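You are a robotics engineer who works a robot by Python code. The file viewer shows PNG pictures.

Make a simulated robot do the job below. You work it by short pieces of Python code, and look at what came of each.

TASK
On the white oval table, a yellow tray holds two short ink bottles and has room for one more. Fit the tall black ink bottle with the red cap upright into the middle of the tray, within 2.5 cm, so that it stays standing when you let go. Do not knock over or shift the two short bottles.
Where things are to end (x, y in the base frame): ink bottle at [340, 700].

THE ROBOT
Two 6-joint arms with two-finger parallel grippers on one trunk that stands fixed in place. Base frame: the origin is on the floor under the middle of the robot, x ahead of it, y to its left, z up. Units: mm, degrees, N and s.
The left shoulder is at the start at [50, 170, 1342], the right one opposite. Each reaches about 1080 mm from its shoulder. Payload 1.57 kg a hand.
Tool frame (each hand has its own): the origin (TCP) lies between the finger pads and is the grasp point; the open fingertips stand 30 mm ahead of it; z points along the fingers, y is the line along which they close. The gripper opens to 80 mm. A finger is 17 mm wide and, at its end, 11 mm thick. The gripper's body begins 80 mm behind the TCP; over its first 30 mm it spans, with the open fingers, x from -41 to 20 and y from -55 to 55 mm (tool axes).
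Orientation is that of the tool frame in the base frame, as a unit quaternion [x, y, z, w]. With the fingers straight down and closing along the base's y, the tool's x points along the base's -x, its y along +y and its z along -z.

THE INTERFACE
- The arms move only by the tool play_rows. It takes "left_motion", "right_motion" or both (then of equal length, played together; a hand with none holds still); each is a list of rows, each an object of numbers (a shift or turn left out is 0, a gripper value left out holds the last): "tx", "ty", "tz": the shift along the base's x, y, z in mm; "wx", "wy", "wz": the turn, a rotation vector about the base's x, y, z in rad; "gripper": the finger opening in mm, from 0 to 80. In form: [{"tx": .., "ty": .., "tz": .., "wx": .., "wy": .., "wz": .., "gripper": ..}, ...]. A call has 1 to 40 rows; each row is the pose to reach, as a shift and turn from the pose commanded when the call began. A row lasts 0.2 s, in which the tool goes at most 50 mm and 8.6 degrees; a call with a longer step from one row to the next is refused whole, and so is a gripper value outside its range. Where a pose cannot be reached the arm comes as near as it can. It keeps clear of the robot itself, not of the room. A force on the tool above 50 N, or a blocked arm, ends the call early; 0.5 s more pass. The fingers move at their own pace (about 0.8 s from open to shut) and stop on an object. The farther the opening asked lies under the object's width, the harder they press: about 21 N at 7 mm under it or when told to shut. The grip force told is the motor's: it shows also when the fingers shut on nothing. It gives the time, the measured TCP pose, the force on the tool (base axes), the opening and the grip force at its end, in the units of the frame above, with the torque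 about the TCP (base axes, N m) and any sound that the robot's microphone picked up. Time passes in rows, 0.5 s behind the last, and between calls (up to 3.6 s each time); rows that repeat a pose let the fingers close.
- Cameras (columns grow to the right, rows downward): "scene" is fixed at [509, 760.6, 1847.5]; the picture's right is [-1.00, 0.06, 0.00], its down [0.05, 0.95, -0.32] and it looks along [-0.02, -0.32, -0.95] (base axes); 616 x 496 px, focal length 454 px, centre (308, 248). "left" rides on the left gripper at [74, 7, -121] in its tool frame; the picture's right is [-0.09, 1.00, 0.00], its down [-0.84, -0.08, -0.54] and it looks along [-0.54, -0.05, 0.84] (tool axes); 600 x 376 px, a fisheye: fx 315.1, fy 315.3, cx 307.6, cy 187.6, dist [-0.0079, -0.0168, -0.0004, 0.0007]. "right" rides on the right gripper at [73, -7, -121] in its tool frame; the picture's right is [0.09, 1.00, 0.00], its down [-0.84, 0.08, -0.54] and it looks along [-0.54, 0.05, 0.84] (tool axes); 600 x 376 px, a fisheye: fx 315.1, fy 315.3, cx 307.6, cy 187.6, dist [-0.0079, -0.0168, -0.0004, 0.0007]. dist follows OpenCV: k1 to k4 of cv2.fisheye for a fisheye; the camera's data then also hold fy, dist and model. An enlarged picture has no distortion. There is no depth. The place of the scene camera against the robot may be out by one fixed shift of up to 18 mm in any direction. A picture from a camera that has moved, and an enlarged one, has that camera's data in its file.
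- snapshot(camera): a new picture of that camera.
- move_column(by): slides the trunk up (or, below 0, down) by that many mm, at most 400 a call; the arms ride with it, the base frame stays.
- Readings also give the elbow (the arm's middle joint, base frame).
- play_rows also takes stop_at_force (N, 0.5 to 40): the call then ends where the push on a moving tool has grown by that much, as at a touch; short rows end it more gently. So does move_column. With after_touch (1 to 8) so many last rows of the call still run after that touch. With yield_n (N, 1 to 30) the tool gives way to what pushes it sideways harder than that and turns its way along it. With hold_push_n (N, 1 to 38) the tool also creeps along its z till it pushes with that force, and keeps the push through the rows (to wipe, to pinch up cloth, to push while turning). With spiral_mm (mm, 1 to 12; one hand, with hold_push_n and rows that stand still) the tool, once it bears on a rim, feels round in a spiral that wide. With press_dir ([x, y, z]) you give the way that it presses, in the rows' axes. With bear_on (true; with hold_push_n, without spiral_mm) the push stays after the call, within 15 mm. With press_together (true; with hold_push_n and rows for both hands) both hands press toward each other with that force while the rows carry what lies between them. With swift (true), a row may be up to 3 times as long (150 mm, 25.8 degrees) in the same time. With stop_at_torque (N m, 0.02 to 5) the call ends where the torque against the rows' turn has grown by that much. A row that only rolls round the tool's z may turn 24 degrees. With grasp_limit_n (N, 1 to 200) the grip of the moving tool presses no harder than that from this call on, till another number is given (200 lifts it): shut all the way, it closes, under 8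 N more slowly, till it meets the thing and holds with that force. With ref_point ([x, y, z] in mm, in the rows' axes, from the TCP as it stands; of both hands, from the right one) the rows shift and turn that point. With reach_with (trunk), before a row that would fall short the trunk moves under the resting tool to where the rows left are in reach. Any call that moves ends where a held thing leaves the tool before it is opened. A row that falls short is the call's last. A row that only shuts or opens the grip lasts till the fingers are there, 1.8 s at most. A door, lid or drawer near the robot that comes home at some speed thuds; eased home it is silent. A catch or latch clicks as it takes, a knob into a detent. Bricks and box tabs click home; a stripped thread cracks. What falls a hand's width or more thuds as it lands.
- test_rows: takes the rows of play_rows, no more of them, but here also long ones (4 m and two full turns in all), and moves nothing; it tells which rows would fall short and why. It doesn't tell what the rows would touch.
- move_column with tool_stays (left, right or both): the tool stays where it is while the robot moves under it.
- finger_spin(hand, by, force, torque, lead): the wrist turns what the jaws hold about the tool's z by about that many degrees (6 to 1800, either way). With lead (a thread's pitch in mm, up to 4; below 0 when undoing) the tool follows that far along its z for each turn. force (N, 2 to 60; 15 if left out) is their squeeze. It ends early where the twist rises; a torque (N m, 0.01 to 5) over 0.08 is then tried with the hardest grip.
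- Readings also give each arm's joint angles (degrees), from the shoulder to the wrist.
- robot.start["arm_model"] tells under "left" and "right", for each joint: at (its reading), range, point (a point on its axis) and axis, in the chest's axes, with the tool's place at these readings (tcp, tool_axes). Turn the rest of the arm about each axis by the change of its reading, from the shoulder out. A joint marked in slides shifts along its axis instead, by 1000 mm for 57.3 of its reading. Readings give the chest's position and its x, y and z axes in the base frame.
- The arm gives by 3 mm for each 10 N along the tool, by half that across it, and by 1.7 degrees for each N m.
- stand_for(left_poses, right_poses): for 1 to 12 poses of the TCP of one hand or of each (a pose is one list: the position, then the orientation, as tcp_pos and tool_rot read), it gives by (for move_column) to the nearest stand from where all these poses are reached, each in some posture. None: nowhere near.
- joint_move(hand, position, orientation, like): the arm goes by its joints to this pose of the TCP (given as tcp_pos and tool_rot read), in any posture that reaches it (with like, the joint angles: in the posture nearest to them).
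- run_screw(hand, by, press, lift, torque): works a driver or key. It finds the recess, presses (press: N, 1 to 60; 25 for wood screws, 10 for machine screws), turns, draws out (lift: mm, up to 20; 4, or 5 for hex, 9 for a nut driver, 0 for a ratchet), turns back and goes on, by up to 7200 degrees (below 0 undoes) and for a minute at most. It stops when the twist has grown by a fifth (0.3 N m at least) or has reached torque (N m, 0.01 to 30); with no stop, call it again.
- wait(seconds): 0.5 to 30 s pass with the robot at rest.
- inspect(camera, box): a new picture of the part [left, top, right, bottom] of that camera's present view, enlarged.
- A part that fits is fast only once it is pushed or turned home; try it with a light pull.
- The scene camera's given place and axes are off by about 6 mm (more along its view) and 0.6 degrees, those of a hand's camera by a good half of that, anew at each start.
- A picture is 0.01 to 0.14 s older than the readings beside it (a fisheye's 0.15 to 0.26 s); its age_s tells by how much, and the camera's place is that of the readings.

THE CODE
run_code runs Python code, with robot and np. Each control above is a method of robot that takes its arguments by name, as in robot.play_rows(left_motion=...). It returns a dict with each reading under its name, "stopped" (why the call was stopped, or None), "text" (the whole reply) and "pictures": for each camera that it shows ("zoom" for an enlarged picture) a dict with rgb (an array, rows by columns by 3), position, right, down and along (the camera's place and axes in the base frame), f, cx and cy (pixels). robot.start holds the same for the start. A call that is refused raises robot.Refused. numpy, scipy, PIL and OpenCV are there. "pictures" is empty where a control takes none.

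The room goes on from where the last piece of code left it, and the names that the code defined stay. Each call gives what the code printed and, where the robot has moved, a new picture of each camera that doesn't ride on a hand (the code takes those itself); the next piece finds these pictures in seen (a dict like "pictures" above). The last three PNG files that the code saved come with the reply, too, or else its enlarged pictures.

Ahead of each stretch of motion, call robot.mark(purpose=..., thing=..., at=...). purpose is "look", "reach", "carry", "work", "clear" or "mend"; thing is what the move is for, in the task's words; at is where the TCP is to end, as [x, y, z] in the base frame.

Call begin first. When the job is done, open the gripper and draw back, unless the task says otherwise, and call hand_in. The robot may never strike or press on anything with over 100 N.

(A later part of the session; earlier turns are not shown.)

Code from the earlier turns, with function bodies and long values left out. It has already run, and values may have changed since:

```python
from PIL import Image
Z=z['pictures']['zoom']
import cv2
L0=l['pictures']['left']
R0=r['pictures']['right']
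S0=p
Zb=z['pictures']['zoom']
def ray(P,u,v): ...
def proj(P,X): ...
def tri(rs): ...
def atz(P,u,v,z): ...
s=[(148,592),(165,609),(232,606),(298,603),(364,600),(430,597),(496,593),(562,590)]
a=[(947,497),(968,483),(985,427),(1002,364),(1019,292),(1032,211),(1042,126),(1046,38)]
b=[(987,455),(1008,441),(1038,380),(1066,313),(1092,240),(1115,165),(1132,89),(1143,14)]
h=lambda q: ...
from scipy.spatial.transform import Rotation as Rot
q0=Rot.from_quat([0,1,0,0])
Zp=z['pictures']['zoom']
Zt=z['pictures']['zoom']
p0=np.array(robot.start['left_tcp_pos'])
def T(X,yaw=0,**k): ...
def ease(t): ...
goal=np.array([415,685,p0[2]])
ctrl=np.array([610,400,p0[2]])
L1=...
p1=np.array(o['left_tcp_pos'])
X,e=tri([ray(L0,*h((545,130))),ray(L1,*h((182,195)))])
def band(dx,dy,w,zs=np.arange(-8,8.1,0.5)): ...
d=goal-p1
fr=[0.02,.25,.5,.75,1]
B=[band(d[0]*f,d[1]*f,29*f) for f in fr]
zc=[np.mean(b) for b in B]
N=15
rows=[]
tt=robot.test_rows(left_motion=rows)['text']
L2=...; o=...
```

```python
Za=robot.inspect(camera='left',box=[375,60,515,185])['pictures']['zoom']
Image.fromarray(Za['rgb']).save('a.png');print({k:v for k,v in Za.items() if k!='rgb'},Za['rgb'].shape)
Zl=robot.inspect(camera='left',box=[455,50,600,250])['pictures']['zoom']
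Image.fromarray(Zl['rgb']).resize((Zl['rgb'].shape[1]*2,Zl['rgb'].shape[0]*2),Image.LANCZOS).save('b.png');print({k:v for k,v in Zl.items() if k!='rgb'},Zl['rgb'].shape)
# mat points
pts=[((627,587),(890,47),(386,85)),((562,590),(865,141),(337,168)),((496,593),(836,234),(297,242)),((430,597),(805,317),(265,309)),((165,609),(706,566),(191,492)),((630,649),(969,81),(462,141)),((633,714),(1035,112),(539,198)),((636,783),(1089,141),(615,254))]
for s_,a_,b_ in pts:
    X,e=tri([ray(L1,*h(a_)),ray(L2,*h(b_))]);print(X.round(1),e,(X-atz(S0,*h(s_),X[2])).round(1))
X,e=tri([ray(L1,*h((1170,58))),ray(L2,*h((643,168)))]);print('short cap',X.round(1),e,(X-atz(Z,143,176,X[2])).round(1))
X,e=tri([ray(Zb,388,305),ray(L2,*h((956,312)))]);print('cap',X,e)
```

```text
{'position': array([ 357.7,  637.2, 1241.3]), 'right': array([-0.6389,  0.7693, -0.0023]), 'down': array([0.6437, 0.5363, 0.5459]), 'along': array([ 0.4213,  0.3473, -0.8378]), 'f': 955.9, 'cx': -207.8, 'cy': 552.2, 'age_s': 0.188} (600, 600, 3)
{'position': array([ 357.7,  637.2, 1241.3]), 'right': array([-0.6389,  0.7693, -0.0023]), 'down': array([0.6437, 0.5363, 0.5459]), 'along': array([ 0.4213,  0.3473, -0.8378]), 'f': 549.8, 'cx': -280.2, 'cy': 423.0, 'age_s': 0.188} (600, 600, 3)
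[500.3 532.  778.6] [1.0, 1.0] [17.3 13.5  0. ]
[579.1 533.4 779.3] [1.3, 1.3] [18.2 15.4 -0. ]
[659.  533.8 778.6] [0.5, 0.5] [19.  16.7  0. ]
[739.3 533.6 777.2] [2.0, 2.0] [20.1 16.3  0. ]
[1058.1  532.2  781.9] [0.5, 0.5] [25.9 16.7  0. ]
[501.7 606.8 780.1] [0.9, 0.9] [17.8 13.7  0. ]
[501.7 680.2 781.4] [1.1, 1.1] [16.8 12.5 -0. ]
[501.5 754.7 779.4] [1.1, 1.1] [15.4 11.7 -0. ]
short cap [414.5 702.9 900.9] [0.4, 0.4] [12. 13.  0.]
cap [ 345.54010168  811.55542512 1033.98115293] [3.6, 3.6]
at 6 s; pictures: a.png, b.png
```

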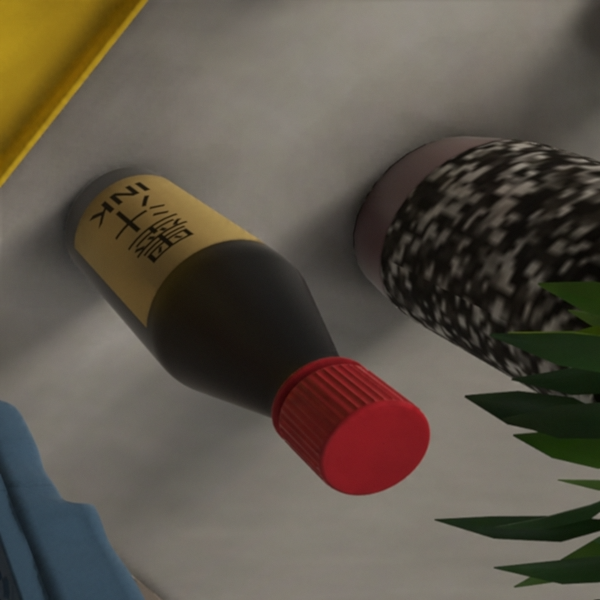

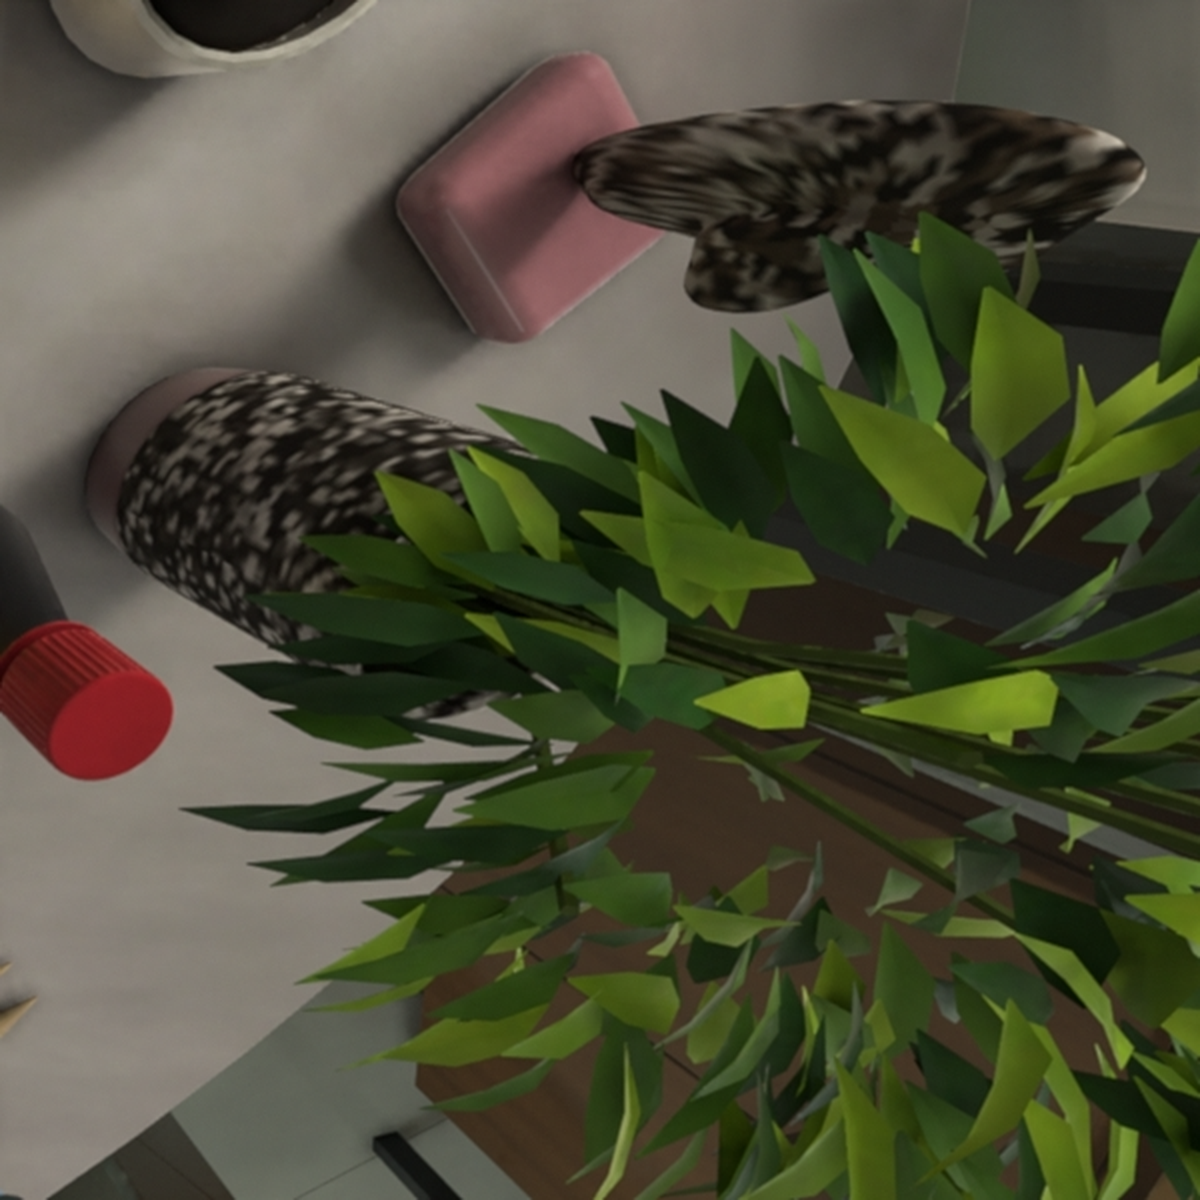

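```python
Zq=robot.inspect(camera='scene',box=[390,404,504,496])['pictures']['zoom']
Image.fromarray(Zq['rgb']).resize((1232,992),Image.LANCZOS).save('a.png');print({k:v for k,v in Zq.items() if k!='rgb'})
Zf=robot.inspect(camera='scene',box=[110,0,210,80])['pictures']['zoom']
Image.fromarray(Zf['rgb']).save('b.png');print({k:v for k,v in Zf.items() if k!='rgb'})
Image.fromarray(S0['rgb'][40:120,180:280]).resize((1000,800),Image.BICUBIC).save('c.png')
for X in ([783.3,75.8+45,1090.8],[783.3,75.8-45,1090.8]): print(proj(Zf,X))
for X in ([651.1,170.7+45,1090.7],[651.1,170.7-45,1090.7]): print((proj(S0,X)+.5-[180,40])*10)
```

```text
{'position': array([ 509. ,  760.6, 1847.5]), 'right': array([-0.9985,  0.0553,  0.    ]), 'down': array([ 0.0525,  0.9468, -0.3174]), 'along': array([-0.0176, -0.3169, -0.9483]), 'f': 2449.8, 'cx': -441.4, 'cy': -841.0, 'age_s': 0.107}
{'position': array([ 509. ,  760.6, 1847.5]), 'right': array([-0.9985,  0.0553,  0.    ]), 'down': array([ 0.0525,  0.9468, -0.3174]), 'along': array([-0.0176, -0.3169, -0.9483]), 'f': 2799.1, 'cx': 1219.7, 'cy': 1527.7, 'age_s': 0.107}
[274.1261358  453.97090171]
[287.93678456 233.75090681]
[404.60699851 712.14052485]
[407.32881891 332.32982269]
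at 6 s; pictures: a.png, b.png, c.png
```

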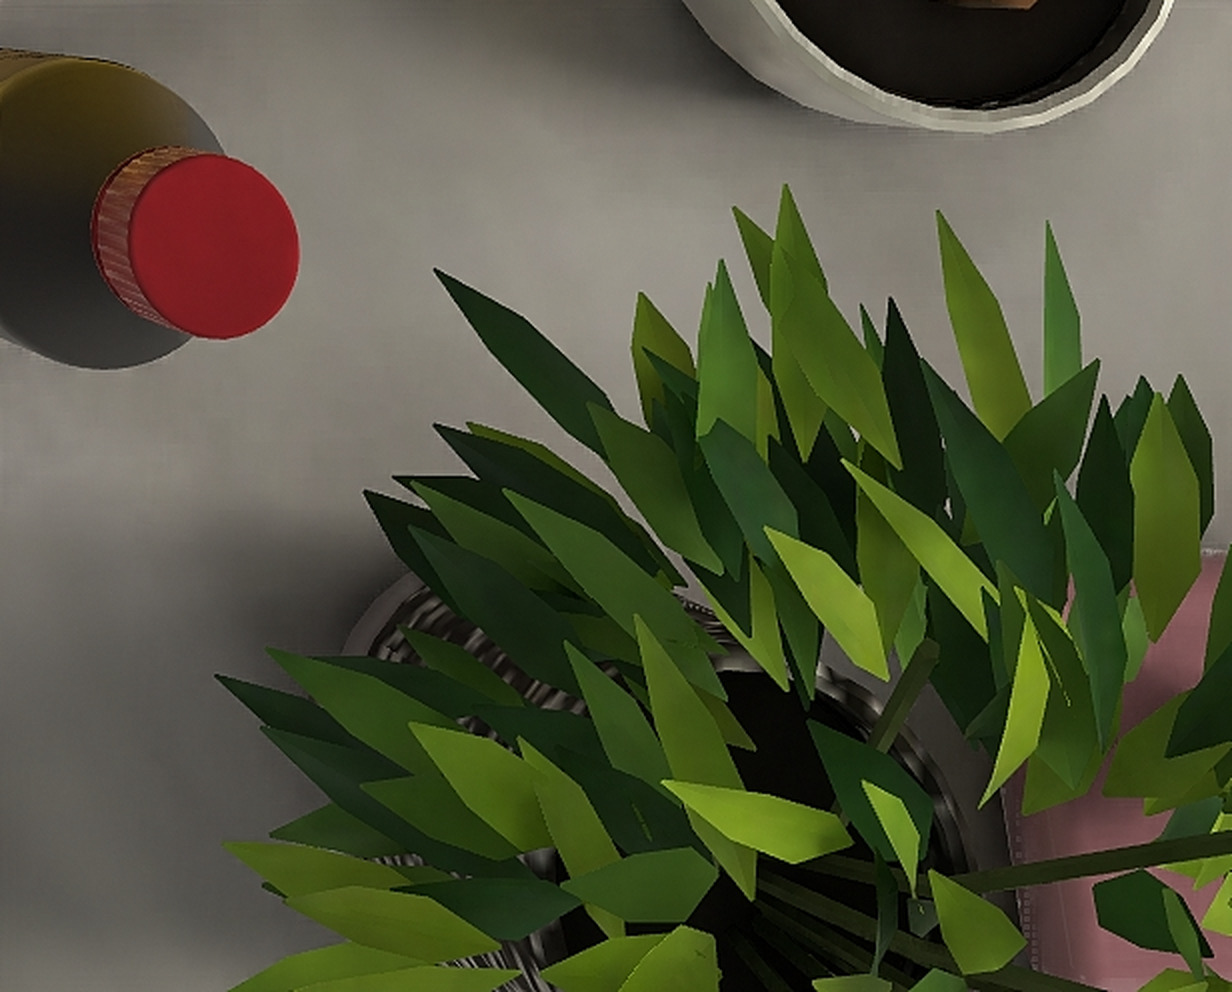

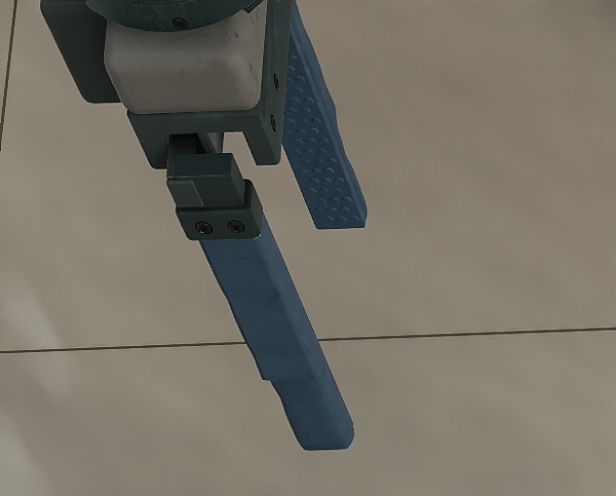

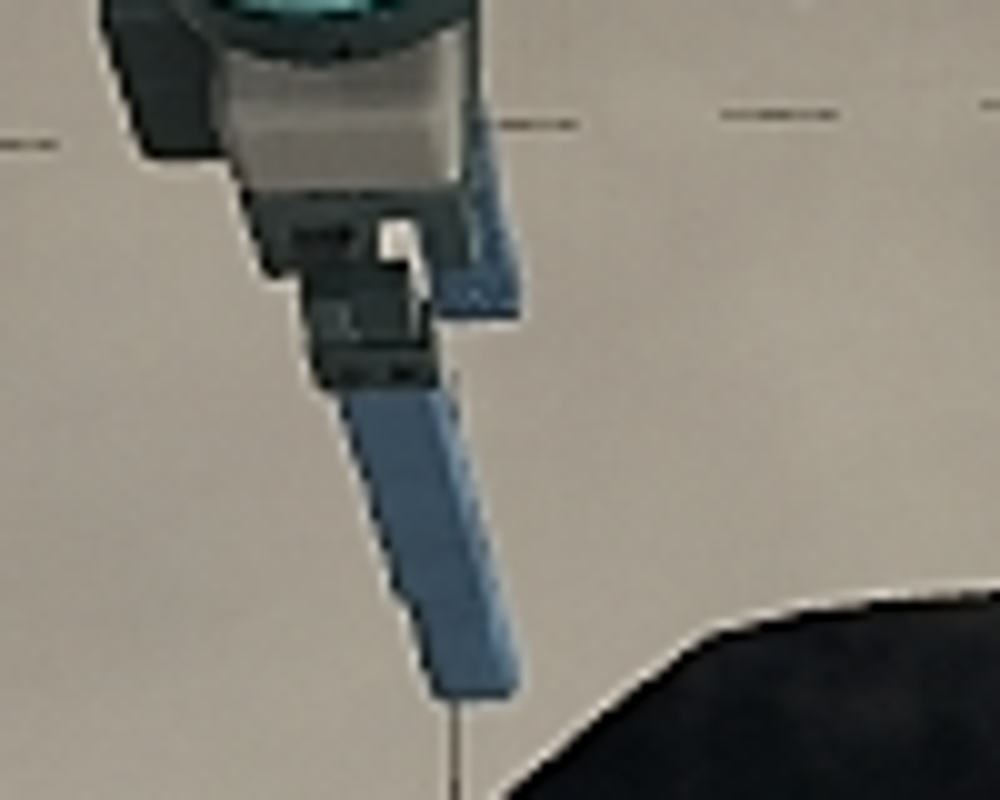

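```python
from scipy.optimize import least_squares
def corr(P,c,hand):
    Q=dict(P);M=np.array([P['right'],P['down'],P['along']]).T
    M2=M@Rot.from_rotvec(c[3:]).as_matrix()
    Q['position']=np.array(P['position'])+(M@c[:3] if hand else c[:3])
    Q['right'],Q['down'],Q['along']=M2.T
    return Q
obs=[]  # list of tracks: (name,[(cam,P,u,v,sigma_px)], known)
for i in range(8): obs.append((f'm{i}',[('s',S0,*h(s[i])),('l',L0,*h(a[i])),('r',R0,*h(b[i]))],'mat'))
for j,(s_,a_,b_) in enumerate(pts):
    tr=[('l',L1,*h(a_)),('l',L2,*h(b_))]
    if s_ in s: obs[s.index(s_)][1].extend(tr)
    else: obs.append((f'n{j}',[('s',S0,*h(s_))]+tr,'mat'))
obs.append(('shortcap',[('s',Z,143,176),('l',L1,*h((1170,58))),('l',L2,*h((643,168)))],None))
obs.append(('cap',[('s',Zb,388,305),('l',Za,376,447)],None))
obs.append(('f1',[('s',Zf,341,228)],np.array([783.3,75.8-40,1090.8])))
obs.append(('f2',[('s',S0,180+47.5-.5,40+69.8-.5)],np.array([651.1,170.7+47,1091.7])))
obs.append(('f3',[('s',S0,180+47.5-.5,40+32-.5)],np.array([651.1,170.7-40,1090.7])))
free=[i for i,t in enumerate(obs) if not isinstance(t[2],np.ndarray)]
X0=np.array([tri([ray(P,u,v) for _,P,u,v in obs[i][1]])[0] for i in free])
def res(x):
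    C={'s':x[:6],'l':x[6:12],'r':x[12:18]};zt=x[18];XX=x[19:].reshape(-1,3);r=[]
    for i,(n,tr,k) in enumerate(obs):
        X=XX[free.index(i)] if i in free else k
        for c,P,u,v in tr:
            r+=list((proj(corr(P,C[c],c!='s'),X)-[u,v])/P['f']/0.002)
        if isinstance(k,str): r.append((X[2]-zt)/0.3)
    r+=list(C['s'][:3]/11)+list(C['s'][3:]/0.007)
    for c in 'lr': r+=list(C[c][:3]/2.5)+list(C[c][3:]/0.004)
    return np.array(r)
f=least_squares(res,np.r_[np.zeros(18),785,X0.ravel()],x_scale=np.r_[[1,1,1,.002,.002,.002]*3,1,np.ones(X0.size)])
x=f.x;print(f.cost,len(f.fun),x[:18].reshape(3,6).round(4),x[18])
for i,X in zip(free,x[19:].reshape(-1,3)): print(obs[i][0],X.round(1))
cs,cl=x[:6],x[6:12]
CS=lambda P:corr(P,cs,False);CL=lambda P:corr(P,cl,True)
print('tray',atz(CS(Z),221,177,x[18]+20),'base',atz(CS(Zb),201,255,x[18]+3))
A_=[(434,269),(363,491),(392,477),(433,425),(468,423),(215,676),(260,728),(265,649),(222,844),(640,292),(734,207),(786,184),(721,259),(938,210),(1048,220),(891,297),(765,527),(841,459),(662,782),(410,723),(501,489),(587,402),(411,482),(408,526),(637,615),(566,642),(1098,359),(1160,392)]
B_=[(250,598),(215,667),(270,712),(322,764),(180,809),(247,864),(302,538),(376,472),(450,451),(468,448),(477,405),(591,417),(622,402),(662,390),(731,328),(788,320),(820,236),(920,213),(695,703),(862,712),(580,512),(440,557),(465,615),(488,705),(455,812),(297,982),(820,386),(639,470),(854,251),(986,287),(779,355)]
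for a_ in A_:
    c=[]
    for b_ in B_:
        X,e=tri([ray(CS(Zq),*h(a_)),ray(CL(Zl),*h(b_))])
        if e[0]<1.0:c.append((b_,X.round().tolist(),e[0]))
    print(a_,c)
```

```text
16.277246892208527 134 [[ 5.1898e+00  6.6624e+00  7.9016e+00 -5.1000e-03 -7.3000e-03 -4.5000e-03]
 [-8.5490e-01 -1.1779e+00 -2.8611e+00  3.2000e-03  2.0000e-04  4.6000e-03]
 [-9.6240e-01  1.1170e-01 -1.1700e-01  8.0000e-04 -9.0000e-04 -0.0000e+00]] 783.5940502906129
m0 [1069.4  507.5  783.6]
m1 [1049.9  528.8  783.6]
m2 [969.3 529.5 783.6]
m3 [890.6 529.6 783.6]
m4 [811.3 530.2 783.6]
m5 [732.3 530.4 783.6]
m6 [653.8 531.  783.6]
m7 [575.  531.  783.6]
n0 [496.2 530.2 783.6]
n5 [498.  604.8 783.6]
n6 [498.5 678.4 783.6]
n7 [498.4 752.3 783.6]
shortcap [412.2 700.2 905.4]
cap [ 346.2  823.4 1019.6]
tray [342.55746765 696.68733117 803.59405029] base [348.79225677 824.08459604 786.59405029]
(434, 269) [((250, 598), [309.0, 829.0, 1008.0], 0.7)]
(363, 491) [((215, 667), [318.0, 864.0, 977.0], 0.5)]
(392, 477) [((270, 712), [320.0, 859.0, 1007.0], 0.4)]
(433, 425) []
(468, 423) []
(215, 676) [((180, 809), [347.0, 890.0, 985.0], 0.4)]
(260, 728) [((247, 864), [346.0, 894.0, 1009.0], 0.2)]
(265, 649) [((247, 864), [346.0, 881.0, 1021.0], 0.1)]
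(222, 844) []
(640, 292) [((376, 472), [273.0, 835.0, 993.0], 0.3), ((440, 557), [284.0, 832.0, 1029.0], 0.5)]
(734, 207) [((477, 405), [261.0, 822.0, 1013.0], 0.7), ((580, 512), [275.0, 819.0, 1055.0], 0.1)]
(786, 184) [((591, 417), [261.0, 817.0, 1041.0], 0.8), ((639, 470), [267.0, 816.0, 1058.0], 0.1)]
(721, 259) [((468, 448), [265.0, 829.0, 1013.0], 0.0)]
(938, 210) [((731, 328), [238.0, 822.0, 1038.0], 0.0), ((820, 386), [246.0, 820.0, 1062.0], 0.1), ((779, 355), [242.0, 821.0, 1051.0], 0.3)]
(1048, 220) [((820, 236), [218.0, 825.0, 1030.0], 0.1), ((854, 251), [221.0, 824.0, 1039.0], 0.1)]
(891, 297) [((662, 390), [243.0, 835.0, 1026.0], 0.2)]
(765, 527) [((450, 451), [246.0, 876.0, 954.0], 0.8), ((695, 703), [279.0, 863.0, 1064.0], 0.0)]
(841, 459) [((862, 712), [275.0, 851.0, 1090.0], 0.1)]
(662, 782) [((488, 705), [283.0, 906.0, 1000.0], 0.9)]
(410, 723) [((270, 712), [313.0, 901.0, 964.0], 0.3)]
(501, 489) [((455, 812), [317.0, 856.0, 1061.0], 0.3)]
(587, 402) [((488, 705), [300.0, 845.0, 1054.0], 0.2)]
(411, 482) [((322, 764), [323.0, 858.0, 1031.0], 0.2)]
(408, 526) [((270, 712), [318.0, 867.0, 999.0], 0.7), ((322, 764), [322.0, 865.0, 1024.0], 0.6)]
(637, 615) []
(566, 642) []
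(1098, 359) []
(1160, 392) [((986, 287), [207.0, 850.0, 1036.0], 0.2)]
at 6 s; pictures: none, as the robot has not moved
```

```python
from scipy import ndimage as ndi
from scipy.spatial import cKDTree
def gm(P,it):
    I=P['rgb'].astype(float);m=(I[...,1]>I[...,0]*1.04+1)&(I[...,1]>I[...,2]*1.15+1)
    m=ndi.binary_opening(m,iterations=1)
    m=np.pad(m,it,mode='edge');m=ndi.binary_closing(m,iterations=it)[it:-it,it:-it]
    return m
def projv(P,X):
    d=X-P['position'];x,y,zz=d@P['right'],d@P['down'],d@P['along']
    if P.get('model')=='fisheye':
        r=np.hypot(x,y);th=np.arctan2(r,zz);k=P['dist']
        td=th*(1+k[0]*th**2+k[1]*th**4+k[2]*th**6+k[3]*th**8)
        return np.c_[P['cx']+P['f']*td*x/r,P['cy']+P['fy']*td*y/r]
    return np.c_[P['cx']+P['f']*x/zz,P['cy']+P['f']*y/zz]
G=np.stack(np.meshgrid(np.arange(180,440,3.),np.arange(760,1000,3.),np.arange(960,1300,3.),indexing='ij'),-1).reshape(-1,3)
occ=np.ones(len(G),bool)
for P,m in ((CS(Zp),gm(Zp,6)),(CL(L2),gm(L2,3))):
    uv=projv(P,G).round().astype(int);H,W=m.shape
    occ&=m[uv[:,1].clip(0,H-1),uv[:,0].clip(0,W-1)]
V=G[occ];c0=np.array([346.5,823.5])
for z0 in range(960,1300,20):
    v=V[(V[:,2]>=z0)&(V[:,2]<z0+20)]
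    if len(v):
        dd=np.linalg.norm(v[:,:2]-c0,axis=1);print(z0,dd.min().round(),v[dd.argmin()])
def boxd(Pt,lo,hi): return np.linalg.norm(np.maximum(0,np.maximum(np.array(lo)-Pt,Pt-np.array(hi))),axis=1).min()
for yaw in range(0,181,15):
    R=(Rot.from_euler('z',yaw,degrees=True)*q0).as_matrix()
    Pt=(V-[346.5,823.5,1010])@R
    print(yaw,'fingers',boxd(Pt,[-9,-42,-80],[9,42,30]).round(),'body',boxd(Pt,[-41,-55,-110],[20,55,-80]).round(),'cam',boxd(Pt,[30,-20,-150],[100,30,-100]).round())
im=cv2.resize(L2['rgb'],(1200,752),interpolation=cv2.INTER_CUBIC)
for xy,col in ((c0,(0,255,255)),((265,925),(255,0,255))):
  for zz in range(790,1260,50):
    u=proj(CL(L2),[*xy,zz])*2;cv2.circle(im,tuple(int(t) for t in u),3,col,-1);cv2.putText(im,str(zz),(int(u[0])-45,int(u[1])),0,.45,col)
Image.fromarray(im).save('a.png')
Zw=robot.inspect(camera='scene',box=[330,220,490,380])['pictures']['zoom'];Image.fromarray(Zw['rgb']).save('b.png')
```

```text
960 57.0 [300. 856. 978.]
980 46.0 [303. 838. 999.]
1000 41.0 [ 306.  832. 1005.]
1020 32.0 [ 315.  829. 1032.]
1040 26.0 [ 321.  826. 1059.]
1060 23.0 [ 324.  826. 1071.]
1080 20.0 [ 327.  826. 1086.]
1100 14.0 [ 333.  823. 1107.]
1120 8.0 [ 339.  823. 1137.]
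1140 5.0 [ 342.  823. 1155.]
1160 11.0 [ 336.  826. 1164.]
1180 18.0 [ 348.  841. 1197.]
1200 2.0 [ 348.  823. 1203.]
1220 14.0 [ 333.  823. 1221.]
1240 38.0 [ 309.  826. 1242.]
1260 56.0 [ 291.  829. 1260.]
1280 79.0 [ 270.  844. 1281.]
0 fingers 0.0 body 0.0 cam 0.0
15 fingers 0.0 body 0.0 cam 0.0
30 fingers 0.0 body 0.0 cam 0.0
45 fingers 0.0 body 0.0 cam 0.0
60 fingers 0.0 body 0.0 cam 5.0
75 fingers 0.0 body 0.0 cam 14.0
90 fingers 0.0 body 0.0 cam 24.0
105 fingers 0.0 body 0.0 cam 28.0
120 fingers 3.0 body 0.0 cam 29.0
135 fingers 7.0 body 0.0 cam 31.0
150 fingers 9.0 body 0.0 cam 32.0
165 fingers 3.0 body 0.0 cam 33.0
180 fingers 0.0 body 0.0 cam 29.0
at 6 s; pictures: a.png, b.png
```

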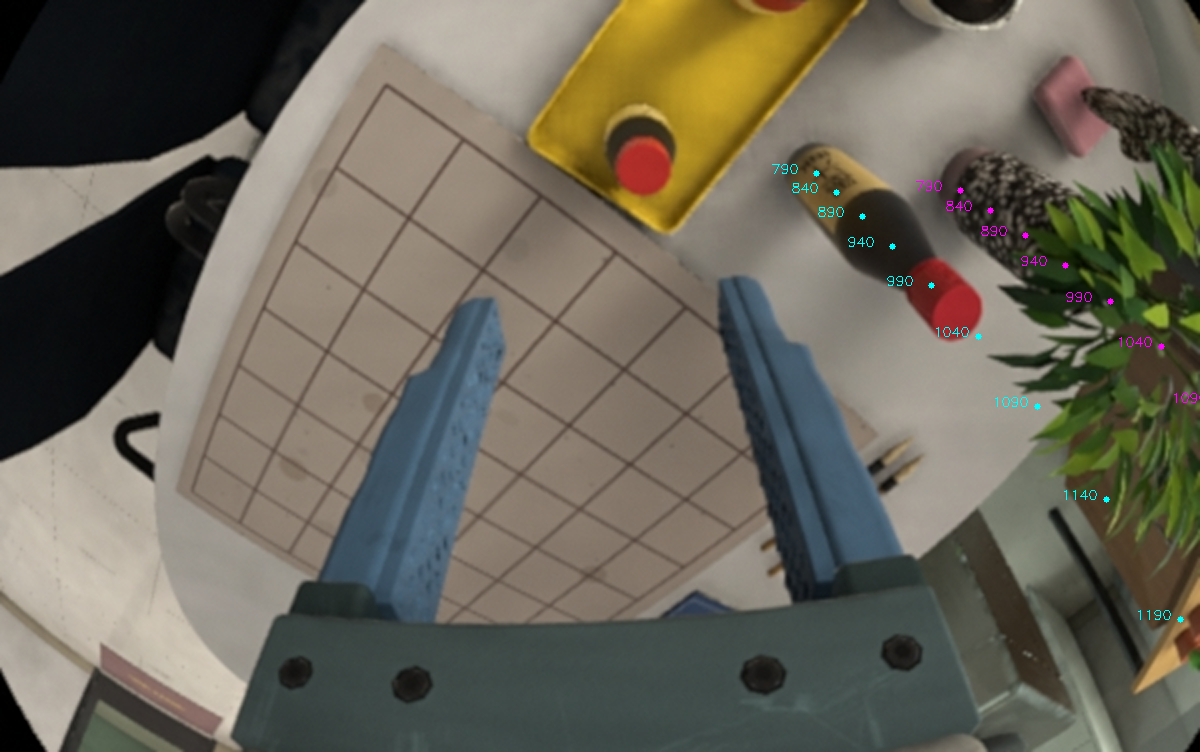

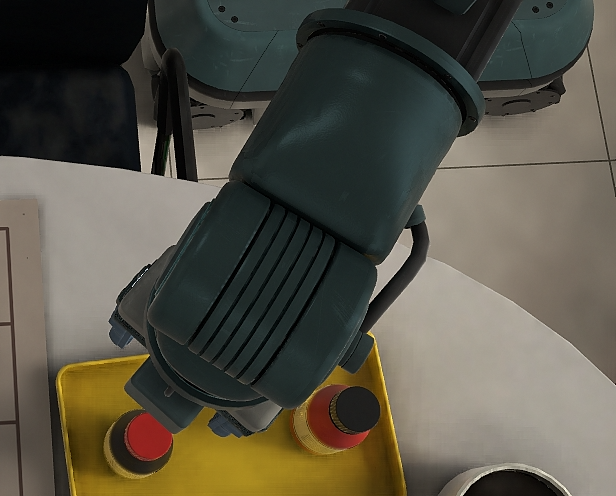

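```python
zt=783
def circ(Pn):
    Pn=np.array(Pn)[:,:2];A=np.c_[2*Pn,np.ones(len(Pn))];w=np.linalg.lstsq(A,(Pn**2).sum(1),rcond=None)[0];return w[:2].round(1),np.sqrt(w[2]+w[:2]@w[:2]).round(1)
vc,vr=circ([atz(CL(Za),u,v,zt+2) for u,v in [(360,268),(353,235),(362,198),(385,168),(420,146),(460,136),(490,138)]]);print('vase',vc,vr,np.linalg.norm(vc-c0))
print('bottle base',circ([atz(CL(Za),u,v,zt+3) for u,v in [(67,245),(64,222),(73,198),(95,177),(122,168),(145,170)]]))
for q_ in [(990,357),(1017,385),(1035,437),(1055,475),(1090,480),(1110,540),(1157,572),(1199,545),(1075,185),(1135,170),(1150,145),(1199,170)]:
    o_,d_=ray(CL(L2),*h(q_));t=((vc-o_[:2])@d_[:2])/(d_[:2]@d_[:2]);X=o_+t*d_;print(q_,X.round(),np.linalg.norm(X[:2]-vc).round())
im=cv2.resize(Za['rgb'],(1200,1200),interpolation=cv2.INTER_CUBIC)
for zz,rr in ((1020,14.2),(996,14.5),(990,14.5),(785,27),(900,27)):
    for t in np.linspace(0,2*np.pi,40):
        u=(proj(CL(Za),[c0[0]+rr*np.cos(t),c0[1]+rr*np.sin(t),zz])+.5)*2;cv2.circle(im,tuple(int(t) for t in u),2,(0,255,255),-1)
Image.fromarray(im).save('a.png')
for a_,b_ in [((765,527),(695,703)),((887,680),(808,700)),((841,459),(862,712)),((990,640),(1055,700)),((587,402),(488,705)),((720,572),(620,720)),((501,489),(455,812)),((727,700),(655,770)),((265,649),(297,982)),((410,723),(360,1060)),((222,844),(305,1010))]:
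    X,e=tri([ray(CS(Zq),*h(a_)),ray(CL(Zl),*h(b_))]);print(X.round(),e,np.linalg.norm(X[:2]-vc).round(),np.linalg.norm(X[:2]-c0).round())
```

```text
vase [252.  934.9] 35.5 146.08288743039
bottle base (array([347.1, 823.1]), np.float64(24.1))
(990, 357) [344. 939. 937.] 92.0
(1017, 385) [342. 939. 972.] 90.0
(1035, 437) [ 353.  936. 1014.] 101.0
(1055, 475) [ 356.  935. 1045.] 104.0
(1090, 480) [ 342.  939. 1060.] 90.0
(1110, 540) [ 351.  937. 1098.] 99.0
(1157, 572) [ 339.  940. 1128.] 87.0
(1199, 545) [ 314.  943. 1132.] 63.0
(1075, 185) [214. 916. 902.] 42.0
(1135, 170) [192. 897. 958.] 71.0
(1150, 145) [179. 883. 970.] 90.0
(1199, 170) [ 179.  883. 1014.] 90.0
[ 279.  863. 1064.] [0.0, 0.0] 77.0 78.0
[ 263.  885. 1059.] [0.3, 0.3] 52.0 103.0
[ 275.  851. 1090.] [0.1, 0.1] 87.0 77.0
[ 255.  876. 1087.] [1.5, 1.5] 59.0 105.0
[ 300.  845. 1054.] [0.2, 0.2] 102.0 51.0
[ 284.  870. 1053.] [0.6, 0.6] 73.0 77.0
[ 317.  856. 1061.] [0.3, 0.3] 102.0 44.0
[ 285.  887. 1053.] [0.2, 0.2] 58.0 88.0
[ 356.  876. 1060.] [1.4, 1.4] 119.0 53.0
[ 349.  881. 1082.] [10.2, 10.2] 111.0 58.0
[ 361.  904. 1045.] [0.4, 0.4] 113.0 82.0
at 6 s; pictures: a.png
```

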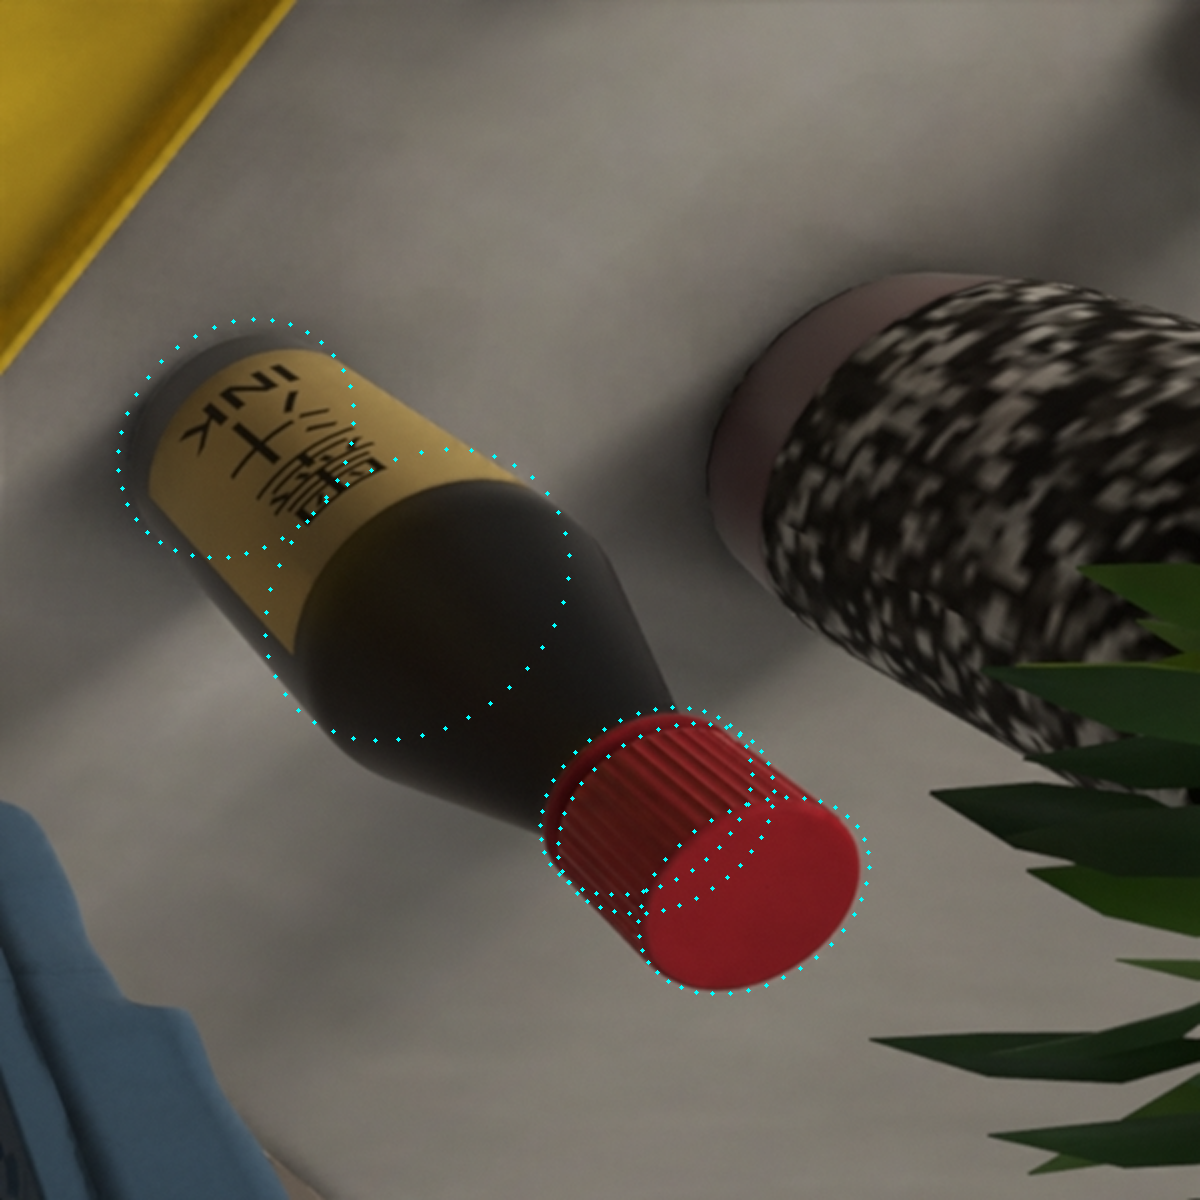

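```python
for q_ in [(675,707),(645,640),(610,563),(540,835),(450,803),(365,770)]:
    o_,d_=ray(CL(Za),*h(q_));t=((c0-o_[:2])@d_[:2])/(d_[:2]@d_[:2]);X=o_+t*d_;print(q_,X[2].round(),np.linalg.norm(X[:2]-c0).round(1))
p2=np.array(o['left_tcp_pos']);d=c0-p2[:2];cc=np.array([-10,85.])
path=lambda t:2*t*(1-t)*cc+t*t*d
B=[band(*path(f),75*f) for f in fr];print(B)
zc=[np.mean(b) for b in B]
N=15;rows=[]
for i in range(1,N+1):
    t=ease(i/N);X=path(t)
    rows.append(dict(tx=X[0],ty=X[1],tz=float(np.interp(t,fr,zc)),wz=np.radians(75)*t,gripper=50))
tt=robot.test_rows(left_motion=rows)['text'];print(tt)
if 'every row' in tt:
    robot.mark(purpose='reach',thing='tall black ink bottle',at=[346.5,823.5,1120])
    o=robot.play_rows(left_motion=rows);print(o['text'])
    L3=robot.snapshot(camera='left')['pictures']['left']
    im=cv2.resize(L3['rgb'],(1200,752),interpolation=cv2.INTER_CUBIC)
    Image.fromarray(im).save('a.png')
    u=proj(CL(L3),[*c0,1020])
    Zc=robot.inspect(camera='left',box=[int(u[0]-50),max(0,int(u[1]-60)),int(u[0]+50),int(u[1]+40)])['pictures']['zoom']
    im=Zc['rgb'].copy()
    for t in np.linspace(0,2*np.pi,40):
        u=proj(CL(Zc),[c0[0]+14*np.cos(t),c0[1]+14*np.sin(t),1020]);cv2.circle(im,tuple(int(round(t)) for t in u),1,(0,255,255),-1)
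    Image.fromarray(im).save('b.png')
```

```text
(675, 707) 979.0 12.0
(645, 640) 962.0 16.7
(610, 563) 941.0 22.6
(540, 835) 980.0 12.6
(450, 803) 959.0 18.7
(365, 770) 936.0 25.0
[(np.float64(-3.5), np.float64(1.0)), (np.float64(-3.0), np.float64(1.5)), (np.float64(-2.5), np.float64(2.0)), (np.float64(-2.5), np.float64(2.0)), (np.float64(-2.5), np.float64(2.0))]
every row is in reach
clock: 9.3
left_tcp_pos: [347.4, 825.1, 1119.1]
left_tool_rot: [0.866, -0.5, 0.0, 0.001]
left_wrist_force: [0.2, -0.2, -0.6]
left_ft_torque: [-0.01, -0.01, -0.03]
left_gripper_width: 50.0
left_grasp_force: 0.1
left_joint angles: [65.6, 0.0, 9.2, 9.0, -0.1, -90.1, 54.4]
left_elbow: [305.5, 734.8, 1341.2]
right_tcp_pos: [783.2, 75.8, 1120.9]
right_tool_rot: [0.0, 1.0, -0.002, -0.001]
right_wrist_force: [0.5, 0.2, -0.1]
right_ft_torque: [0.03, 0.0, 0.0]
right_gripper_width: 79.8
right_grasp_force: 0.1
right_joint angles: [-18.4, 0.0, 11.7, 9.6, 0.0, -89.9, 18.4]
right_elbow: [688.6, 42.4, 1341.8]
left joints allow a turn about the tool's z of: [220.0, -110.0]
trunk travel left (down, up): [-847.0, 123.0]
chest position: [1.7, 2.1, 1342.3]
chest axes: [[1.0, 0.0, -0.0011], [0.0, 1.0, -0.0014], [0.0011, 0.0014, 1.0]]
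at 9 s; pictures: scene, a.png, b.png
```

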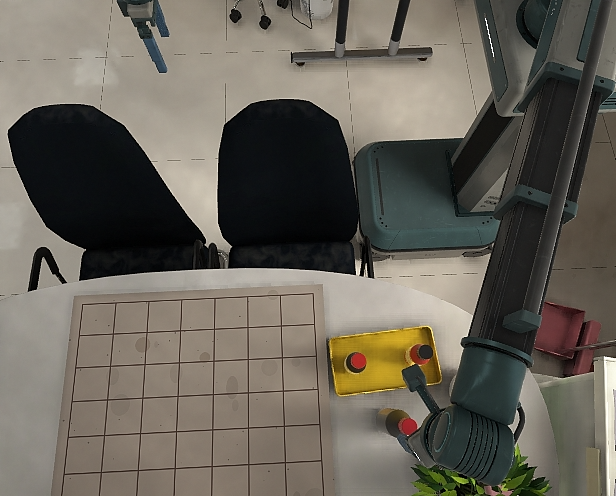

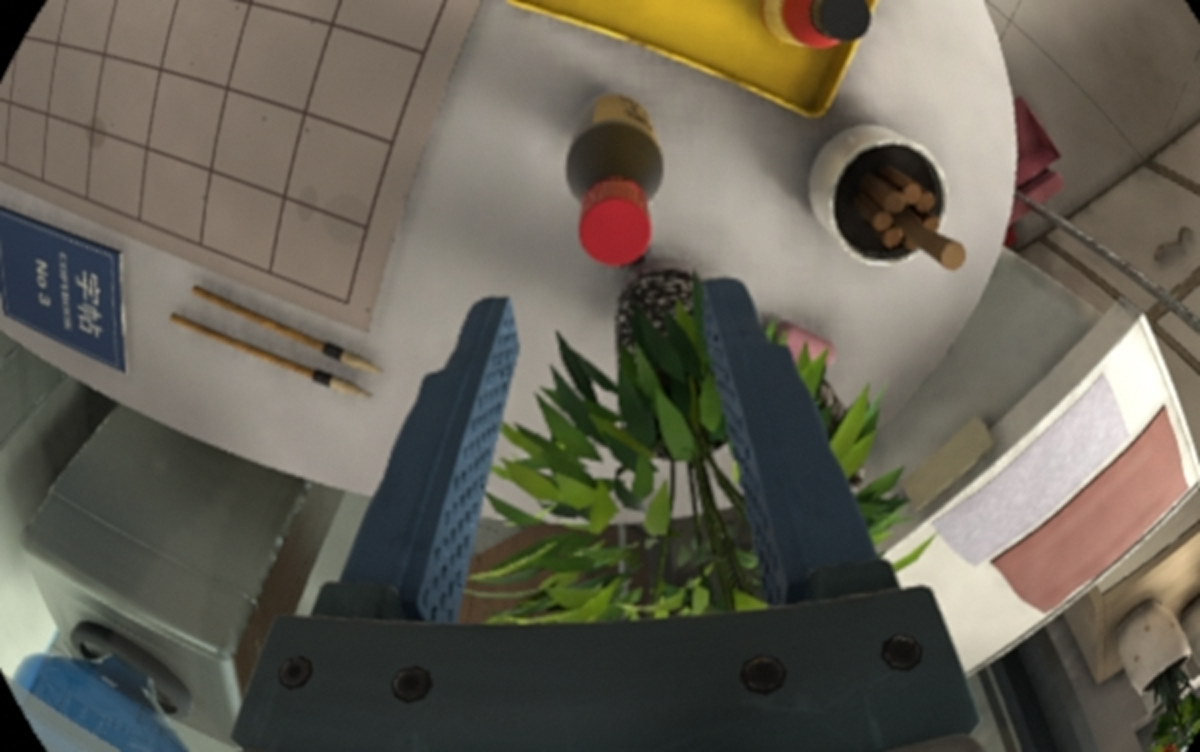

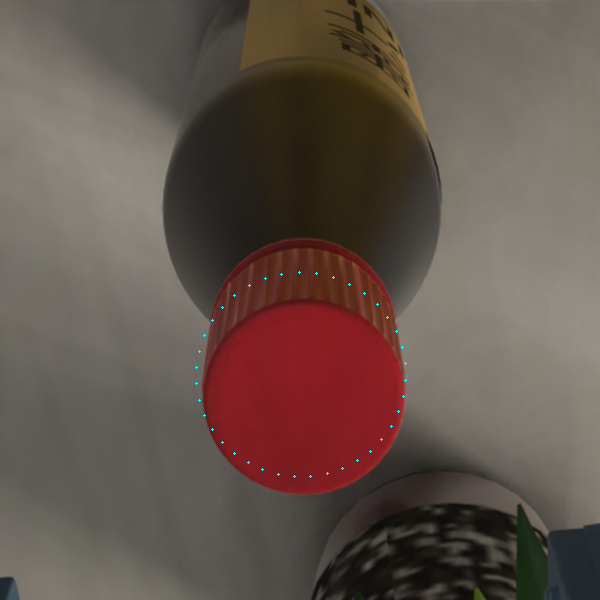

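```python
[t for t in obs if t[0]=='cap'][0][1].append(('l',Zc,304,396))
obs.append(('blackcap',[('s',Zt,508,204),('l',L3,*h((845,16)))],None))
obs.append(('pencil',[('s',Zp,408,158),('l',L3,*h((951,255)))],None))
obs.append(('leaf1',[('s',Zq,*h((215,676))),('l',Zl,*h((180,809))),('l',L3,*h((556,331)))],None))
obs.append(('g1',[('s',S0,*h((639,853))),('l',L2,*h((688,307))),('l',L3,*h((424,52)))],'mat'))
obs.append(('brush1',[('l',L2,*h((914,438))),('l',L3,*h((381,371)))],None))
obs.append(('matc',[('l',L2,*h((876,434))),('l',L3,*h((369,331)))],'mat'))
free=[i for i,t in enumerate(obs) if not isinstance(t[2],np.ndarray)]
X0=np.array([tri([ray(P,u,v) for _,P,u,v in obs[i][1]])[0] for i in free])
f=least_squares(res,np.r_[np.zeros(18),785,X0.ravel()],x_scale=np.r_[[1,1,1,.002,.002,.002]*3,1,np.ones(X0.size)],loss='soft_l1')
x=f.x;print(f.cost,len(f.fun),np.abs(f.fun).max(),x[:18].reshape(3,6).round(4),x[18])
for i,X in list(zip(free,x[19:].reshape(-1,3)))[11:]: print(obs[i][0],X.round(1))
cs,cl=x[:6],x[6:12]
print('raw',tri([ray(Za,376,447),ray(Zc,304,396)]))
print('corr',tri([ray(CL(Za),376,447),ray(CL(Zc),304,396)]))
print('tray',atz(CS(Z),221,177,x[18]+20))
```

```text
19.930679520915326 166 1.9151586457375278 [[ 7.06390e+00  1.18967e+01  7.80220e+00 -2.00000e-04 -3.80000e-03
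  -6.30000e-03]
 [-7.24000e-02 -2.80400e+00 -2.97350e+00  3.90000e-03  6.00000e-04
   3.30000e-03]
 [-4.04000e-01 -9.42400e-01 -4.00800e-01  1.90000e-03  2.00000e-04
  -1.50000e-03]] 783.6610143583389
n7 [496.1 751.5 783.7]
shortcap [410.3 699.8 904.9]
cap [ 344.4  824.8 1016.3]
blackcap [269.  690.9 898.9]
pencil [156.  775.9 937.4]
leaf1 [344.7 892.  981.3]
g1 [494.3 825.6 783.7]
brush1 [ 446.4 1090.2  797.3]
matc [ 470.7 1064.7  783.7]
raw (array([ 345.22104754,  828.69492748, 1015.31873914]), [2.6, 2.6])
corr (array([ 344.34634385,  824.8630265 , 1016.25504259]), [0.2, 0.2])
tray [339.99142195 696.80935749 803.66101436]
at 9 s; pictures: none, as the robot has not moved
```

```python
robot.mark(purpose='reach',thing='tall black ink bottle',at=[346,825,1011])
o=robot.move_column(by=-108,stop_at_force=4);print(o['text'])
L4=robot.snapshot(camera='left')['pictures']['left']
Image.fromarray(cv2.resize(L4['rgb'],(1200,752),interpolation=cv2.INTER_CUBIC)).save('a.png')
Zd=robot.inspect(camera='left',box=[230,110,380,260])['pictures']['zoom']
im=Zd['rgb'].copy()
for t in np.linspace(0,2*np.pi,40):
    u=proj(CL(Zd),[344.4+14*np.cos(t),824.8+14*np.sin(t),1016.3]);cv2.circle(im,tuple(int(round(t)) for t in u),1,(0,255,255),-1)
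Image.fromarray(im).save('b.png')
```

```text
clock: 16.5
left_tcp_pos: [347.5, 824.9, 1013.0]
left_tool_rot: [0.865, -0.501, -0.001, 0.0]
left_wrist_force: [-0.3, -0.4, -0.1]
left_ft_torque: [0.01, 0.01, -0.03]
left_gripper_width: 50.0
left_grasp_force: 0.0
left_joint angles: [65.6, 0.0, 9.2, 9.0, -0.2, -90.0, 54.3]
left_elbow: [304.5, 732.9, 1236.0]
right_tcp_pos: [783.0, 74.3, 1013.8]
right_tool_rot: [0.0, 1.0, -0.002, -0.001]
right_wrist_force: [0.2, -0.2, -0.4]
right_ft_torque: [-0.02, -0.02, 0.01]
right_gripper_width: 79.8
right_grasp_force: 0.0
right_joint angles: [-18.4, 0.0, 11.6, 9.7, 0.0, -89.9, 18.4]
right_elbow: [688.9, 41.2, 1236.3]
trunk travel left (down, up): [-739.0, 231.0]
chest position: [1.6, 1.2, 1235.9]
chest axes: [[1.0, 0.0, -0.0011], [0.0, 1.0, -0.0014], [0.0011, 0.0014, 1.0]]
at 17 s; pictures: scene, a.png, b.png
```

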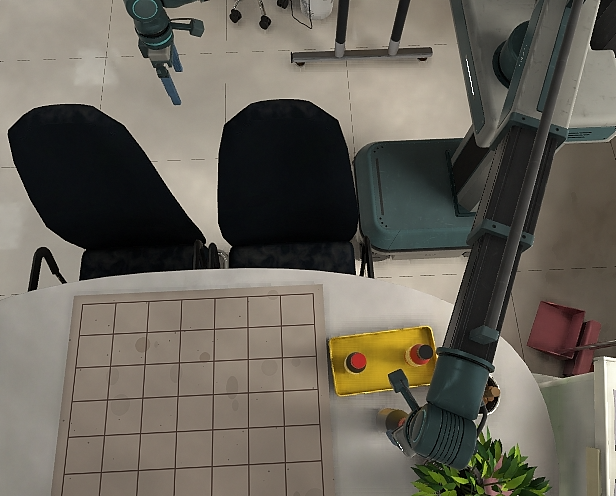

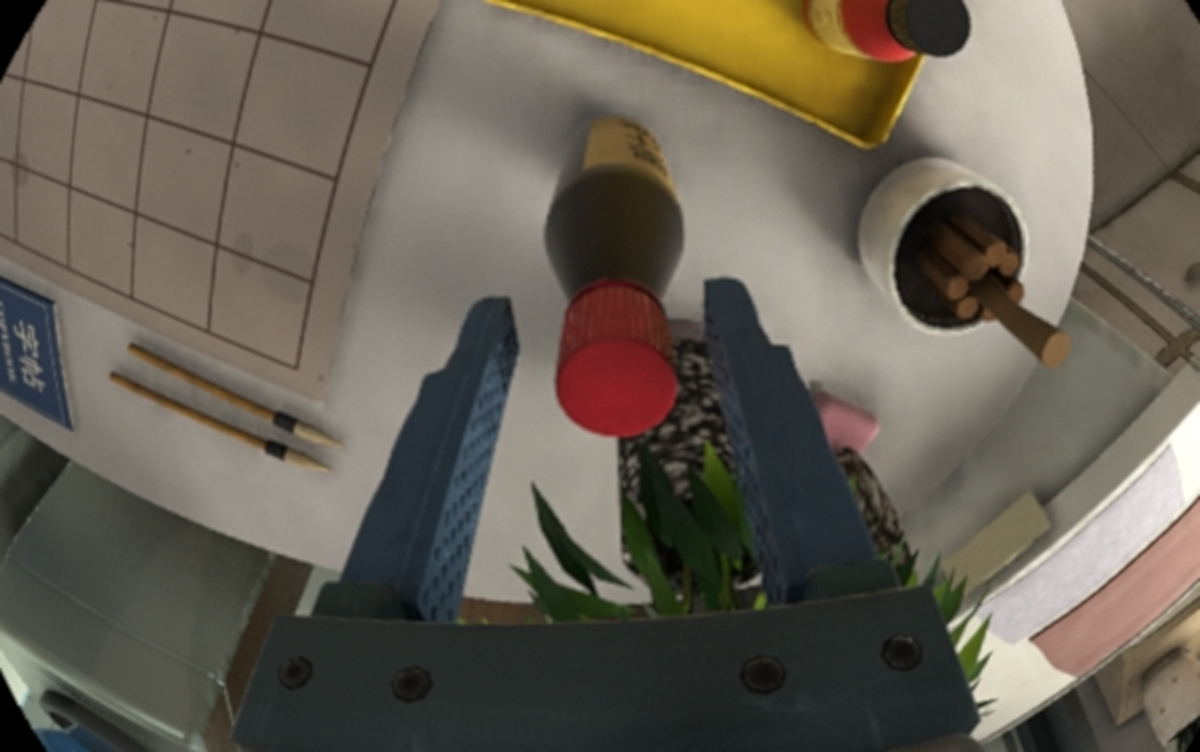

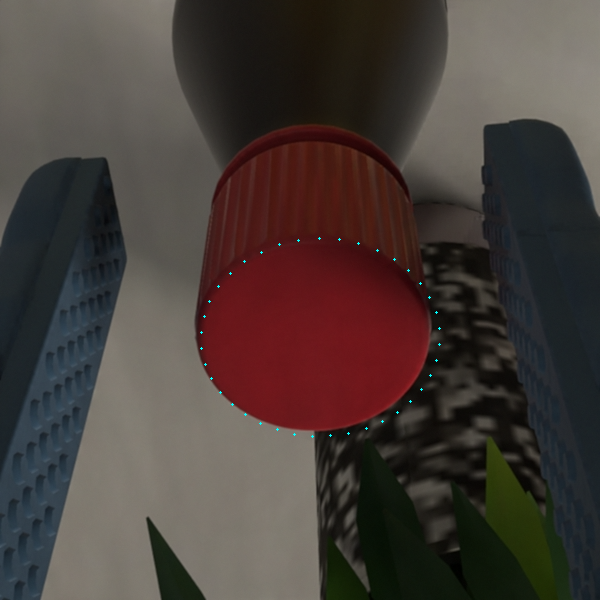

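```python
b_=band(-1.2,0,0);print(b_)
tz=float(np.clip(0,b_[0]+1,b_[1]-1))
robot.mark(purpose='reach',thing='tall black ink bottle',at=[346,825,1013])
o=robot.play_rows(left_motion=[dict(tx=-1.2,tz=tz,gripper=38),dict(tx=-1.2,tz=tz,gripper=15)]);print(o['text'])
pg=np.array(o['left_tcp_pos'])
L5=robot.snapshot(camera='left')['pictures']['left']
Image.fromarray(cv2.resize(L5['rgb'],(1200,752),interpolation=cv2.INTER_CUBIC)).save('a.png')
print('tray corner',tri([ray(CS(Zt),577,353),ray(CL(L3),*h((817,116))),ray(CL(L4),*h((873,147)))]))
print('tray corner',tri([ray(CS(Zt),79,414),ray(CL(L2),*h((668,233))),ray(CL(L1),*h((1123,108)))]))
```

```text
(np.float64(-3.0), np.float64(2.5))
clock: 17.6
left_tcp_pos: [346.0, 824.4, 1013.6]
left_tool_rot: [0.865, -0.501, -0.001, 0.001]
left_wrist_force: [-0.6, 0.0, 0.7]
left_ft_torque: [0.04, -0.01, 0.03]
left_gripper_width: 26.7
left_grasp_force: 21.4
left_joint angles: [65.6, 0.0, 9.2, 9.0, -0.2, -90.1, 54.2]
left_elbow: [302.3, 728.8, 1234.7]
right_tcp_pos: [783.0, 74.3, 1013.8]
right_tool_rot: [0.0, 1.0, -0.002, -0.001]
right_wrist_force: [0.3, 0.5, -0.5]
right_ft_torque: [-0.03, -0.03, 0.04]
right_gripper_width: 79.8
right_grasp_force: 0.0
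right_joint angles: [-18.4, 0.0, 11.6, 9.7, 0.0, -89.9, 18.4]
right_elbow: [688.9, 41.2, 1236.3]
left joints allow a turn about the tool's z of: [220.0, -110.0]
trunk travel left (down, up): [-739.0, 231.0]
chest position: [1.6, 1.2, 1235.9]
chest axes: [[1.0, 0.0, -0.0012], [0.0, 1.0, -0.0014], [0.0012, 0.0014, 1.0]]
tray corner (array([222.78820524, 749.51773858, 806.29712826]), [0.7, 1.0, 0.6])
tray corner (array([451.91106463, 765.3356794 , 802.2493994 ]), [0.5, 0.8, 0.5])
at 18 s; pictures: scene, a.png
```

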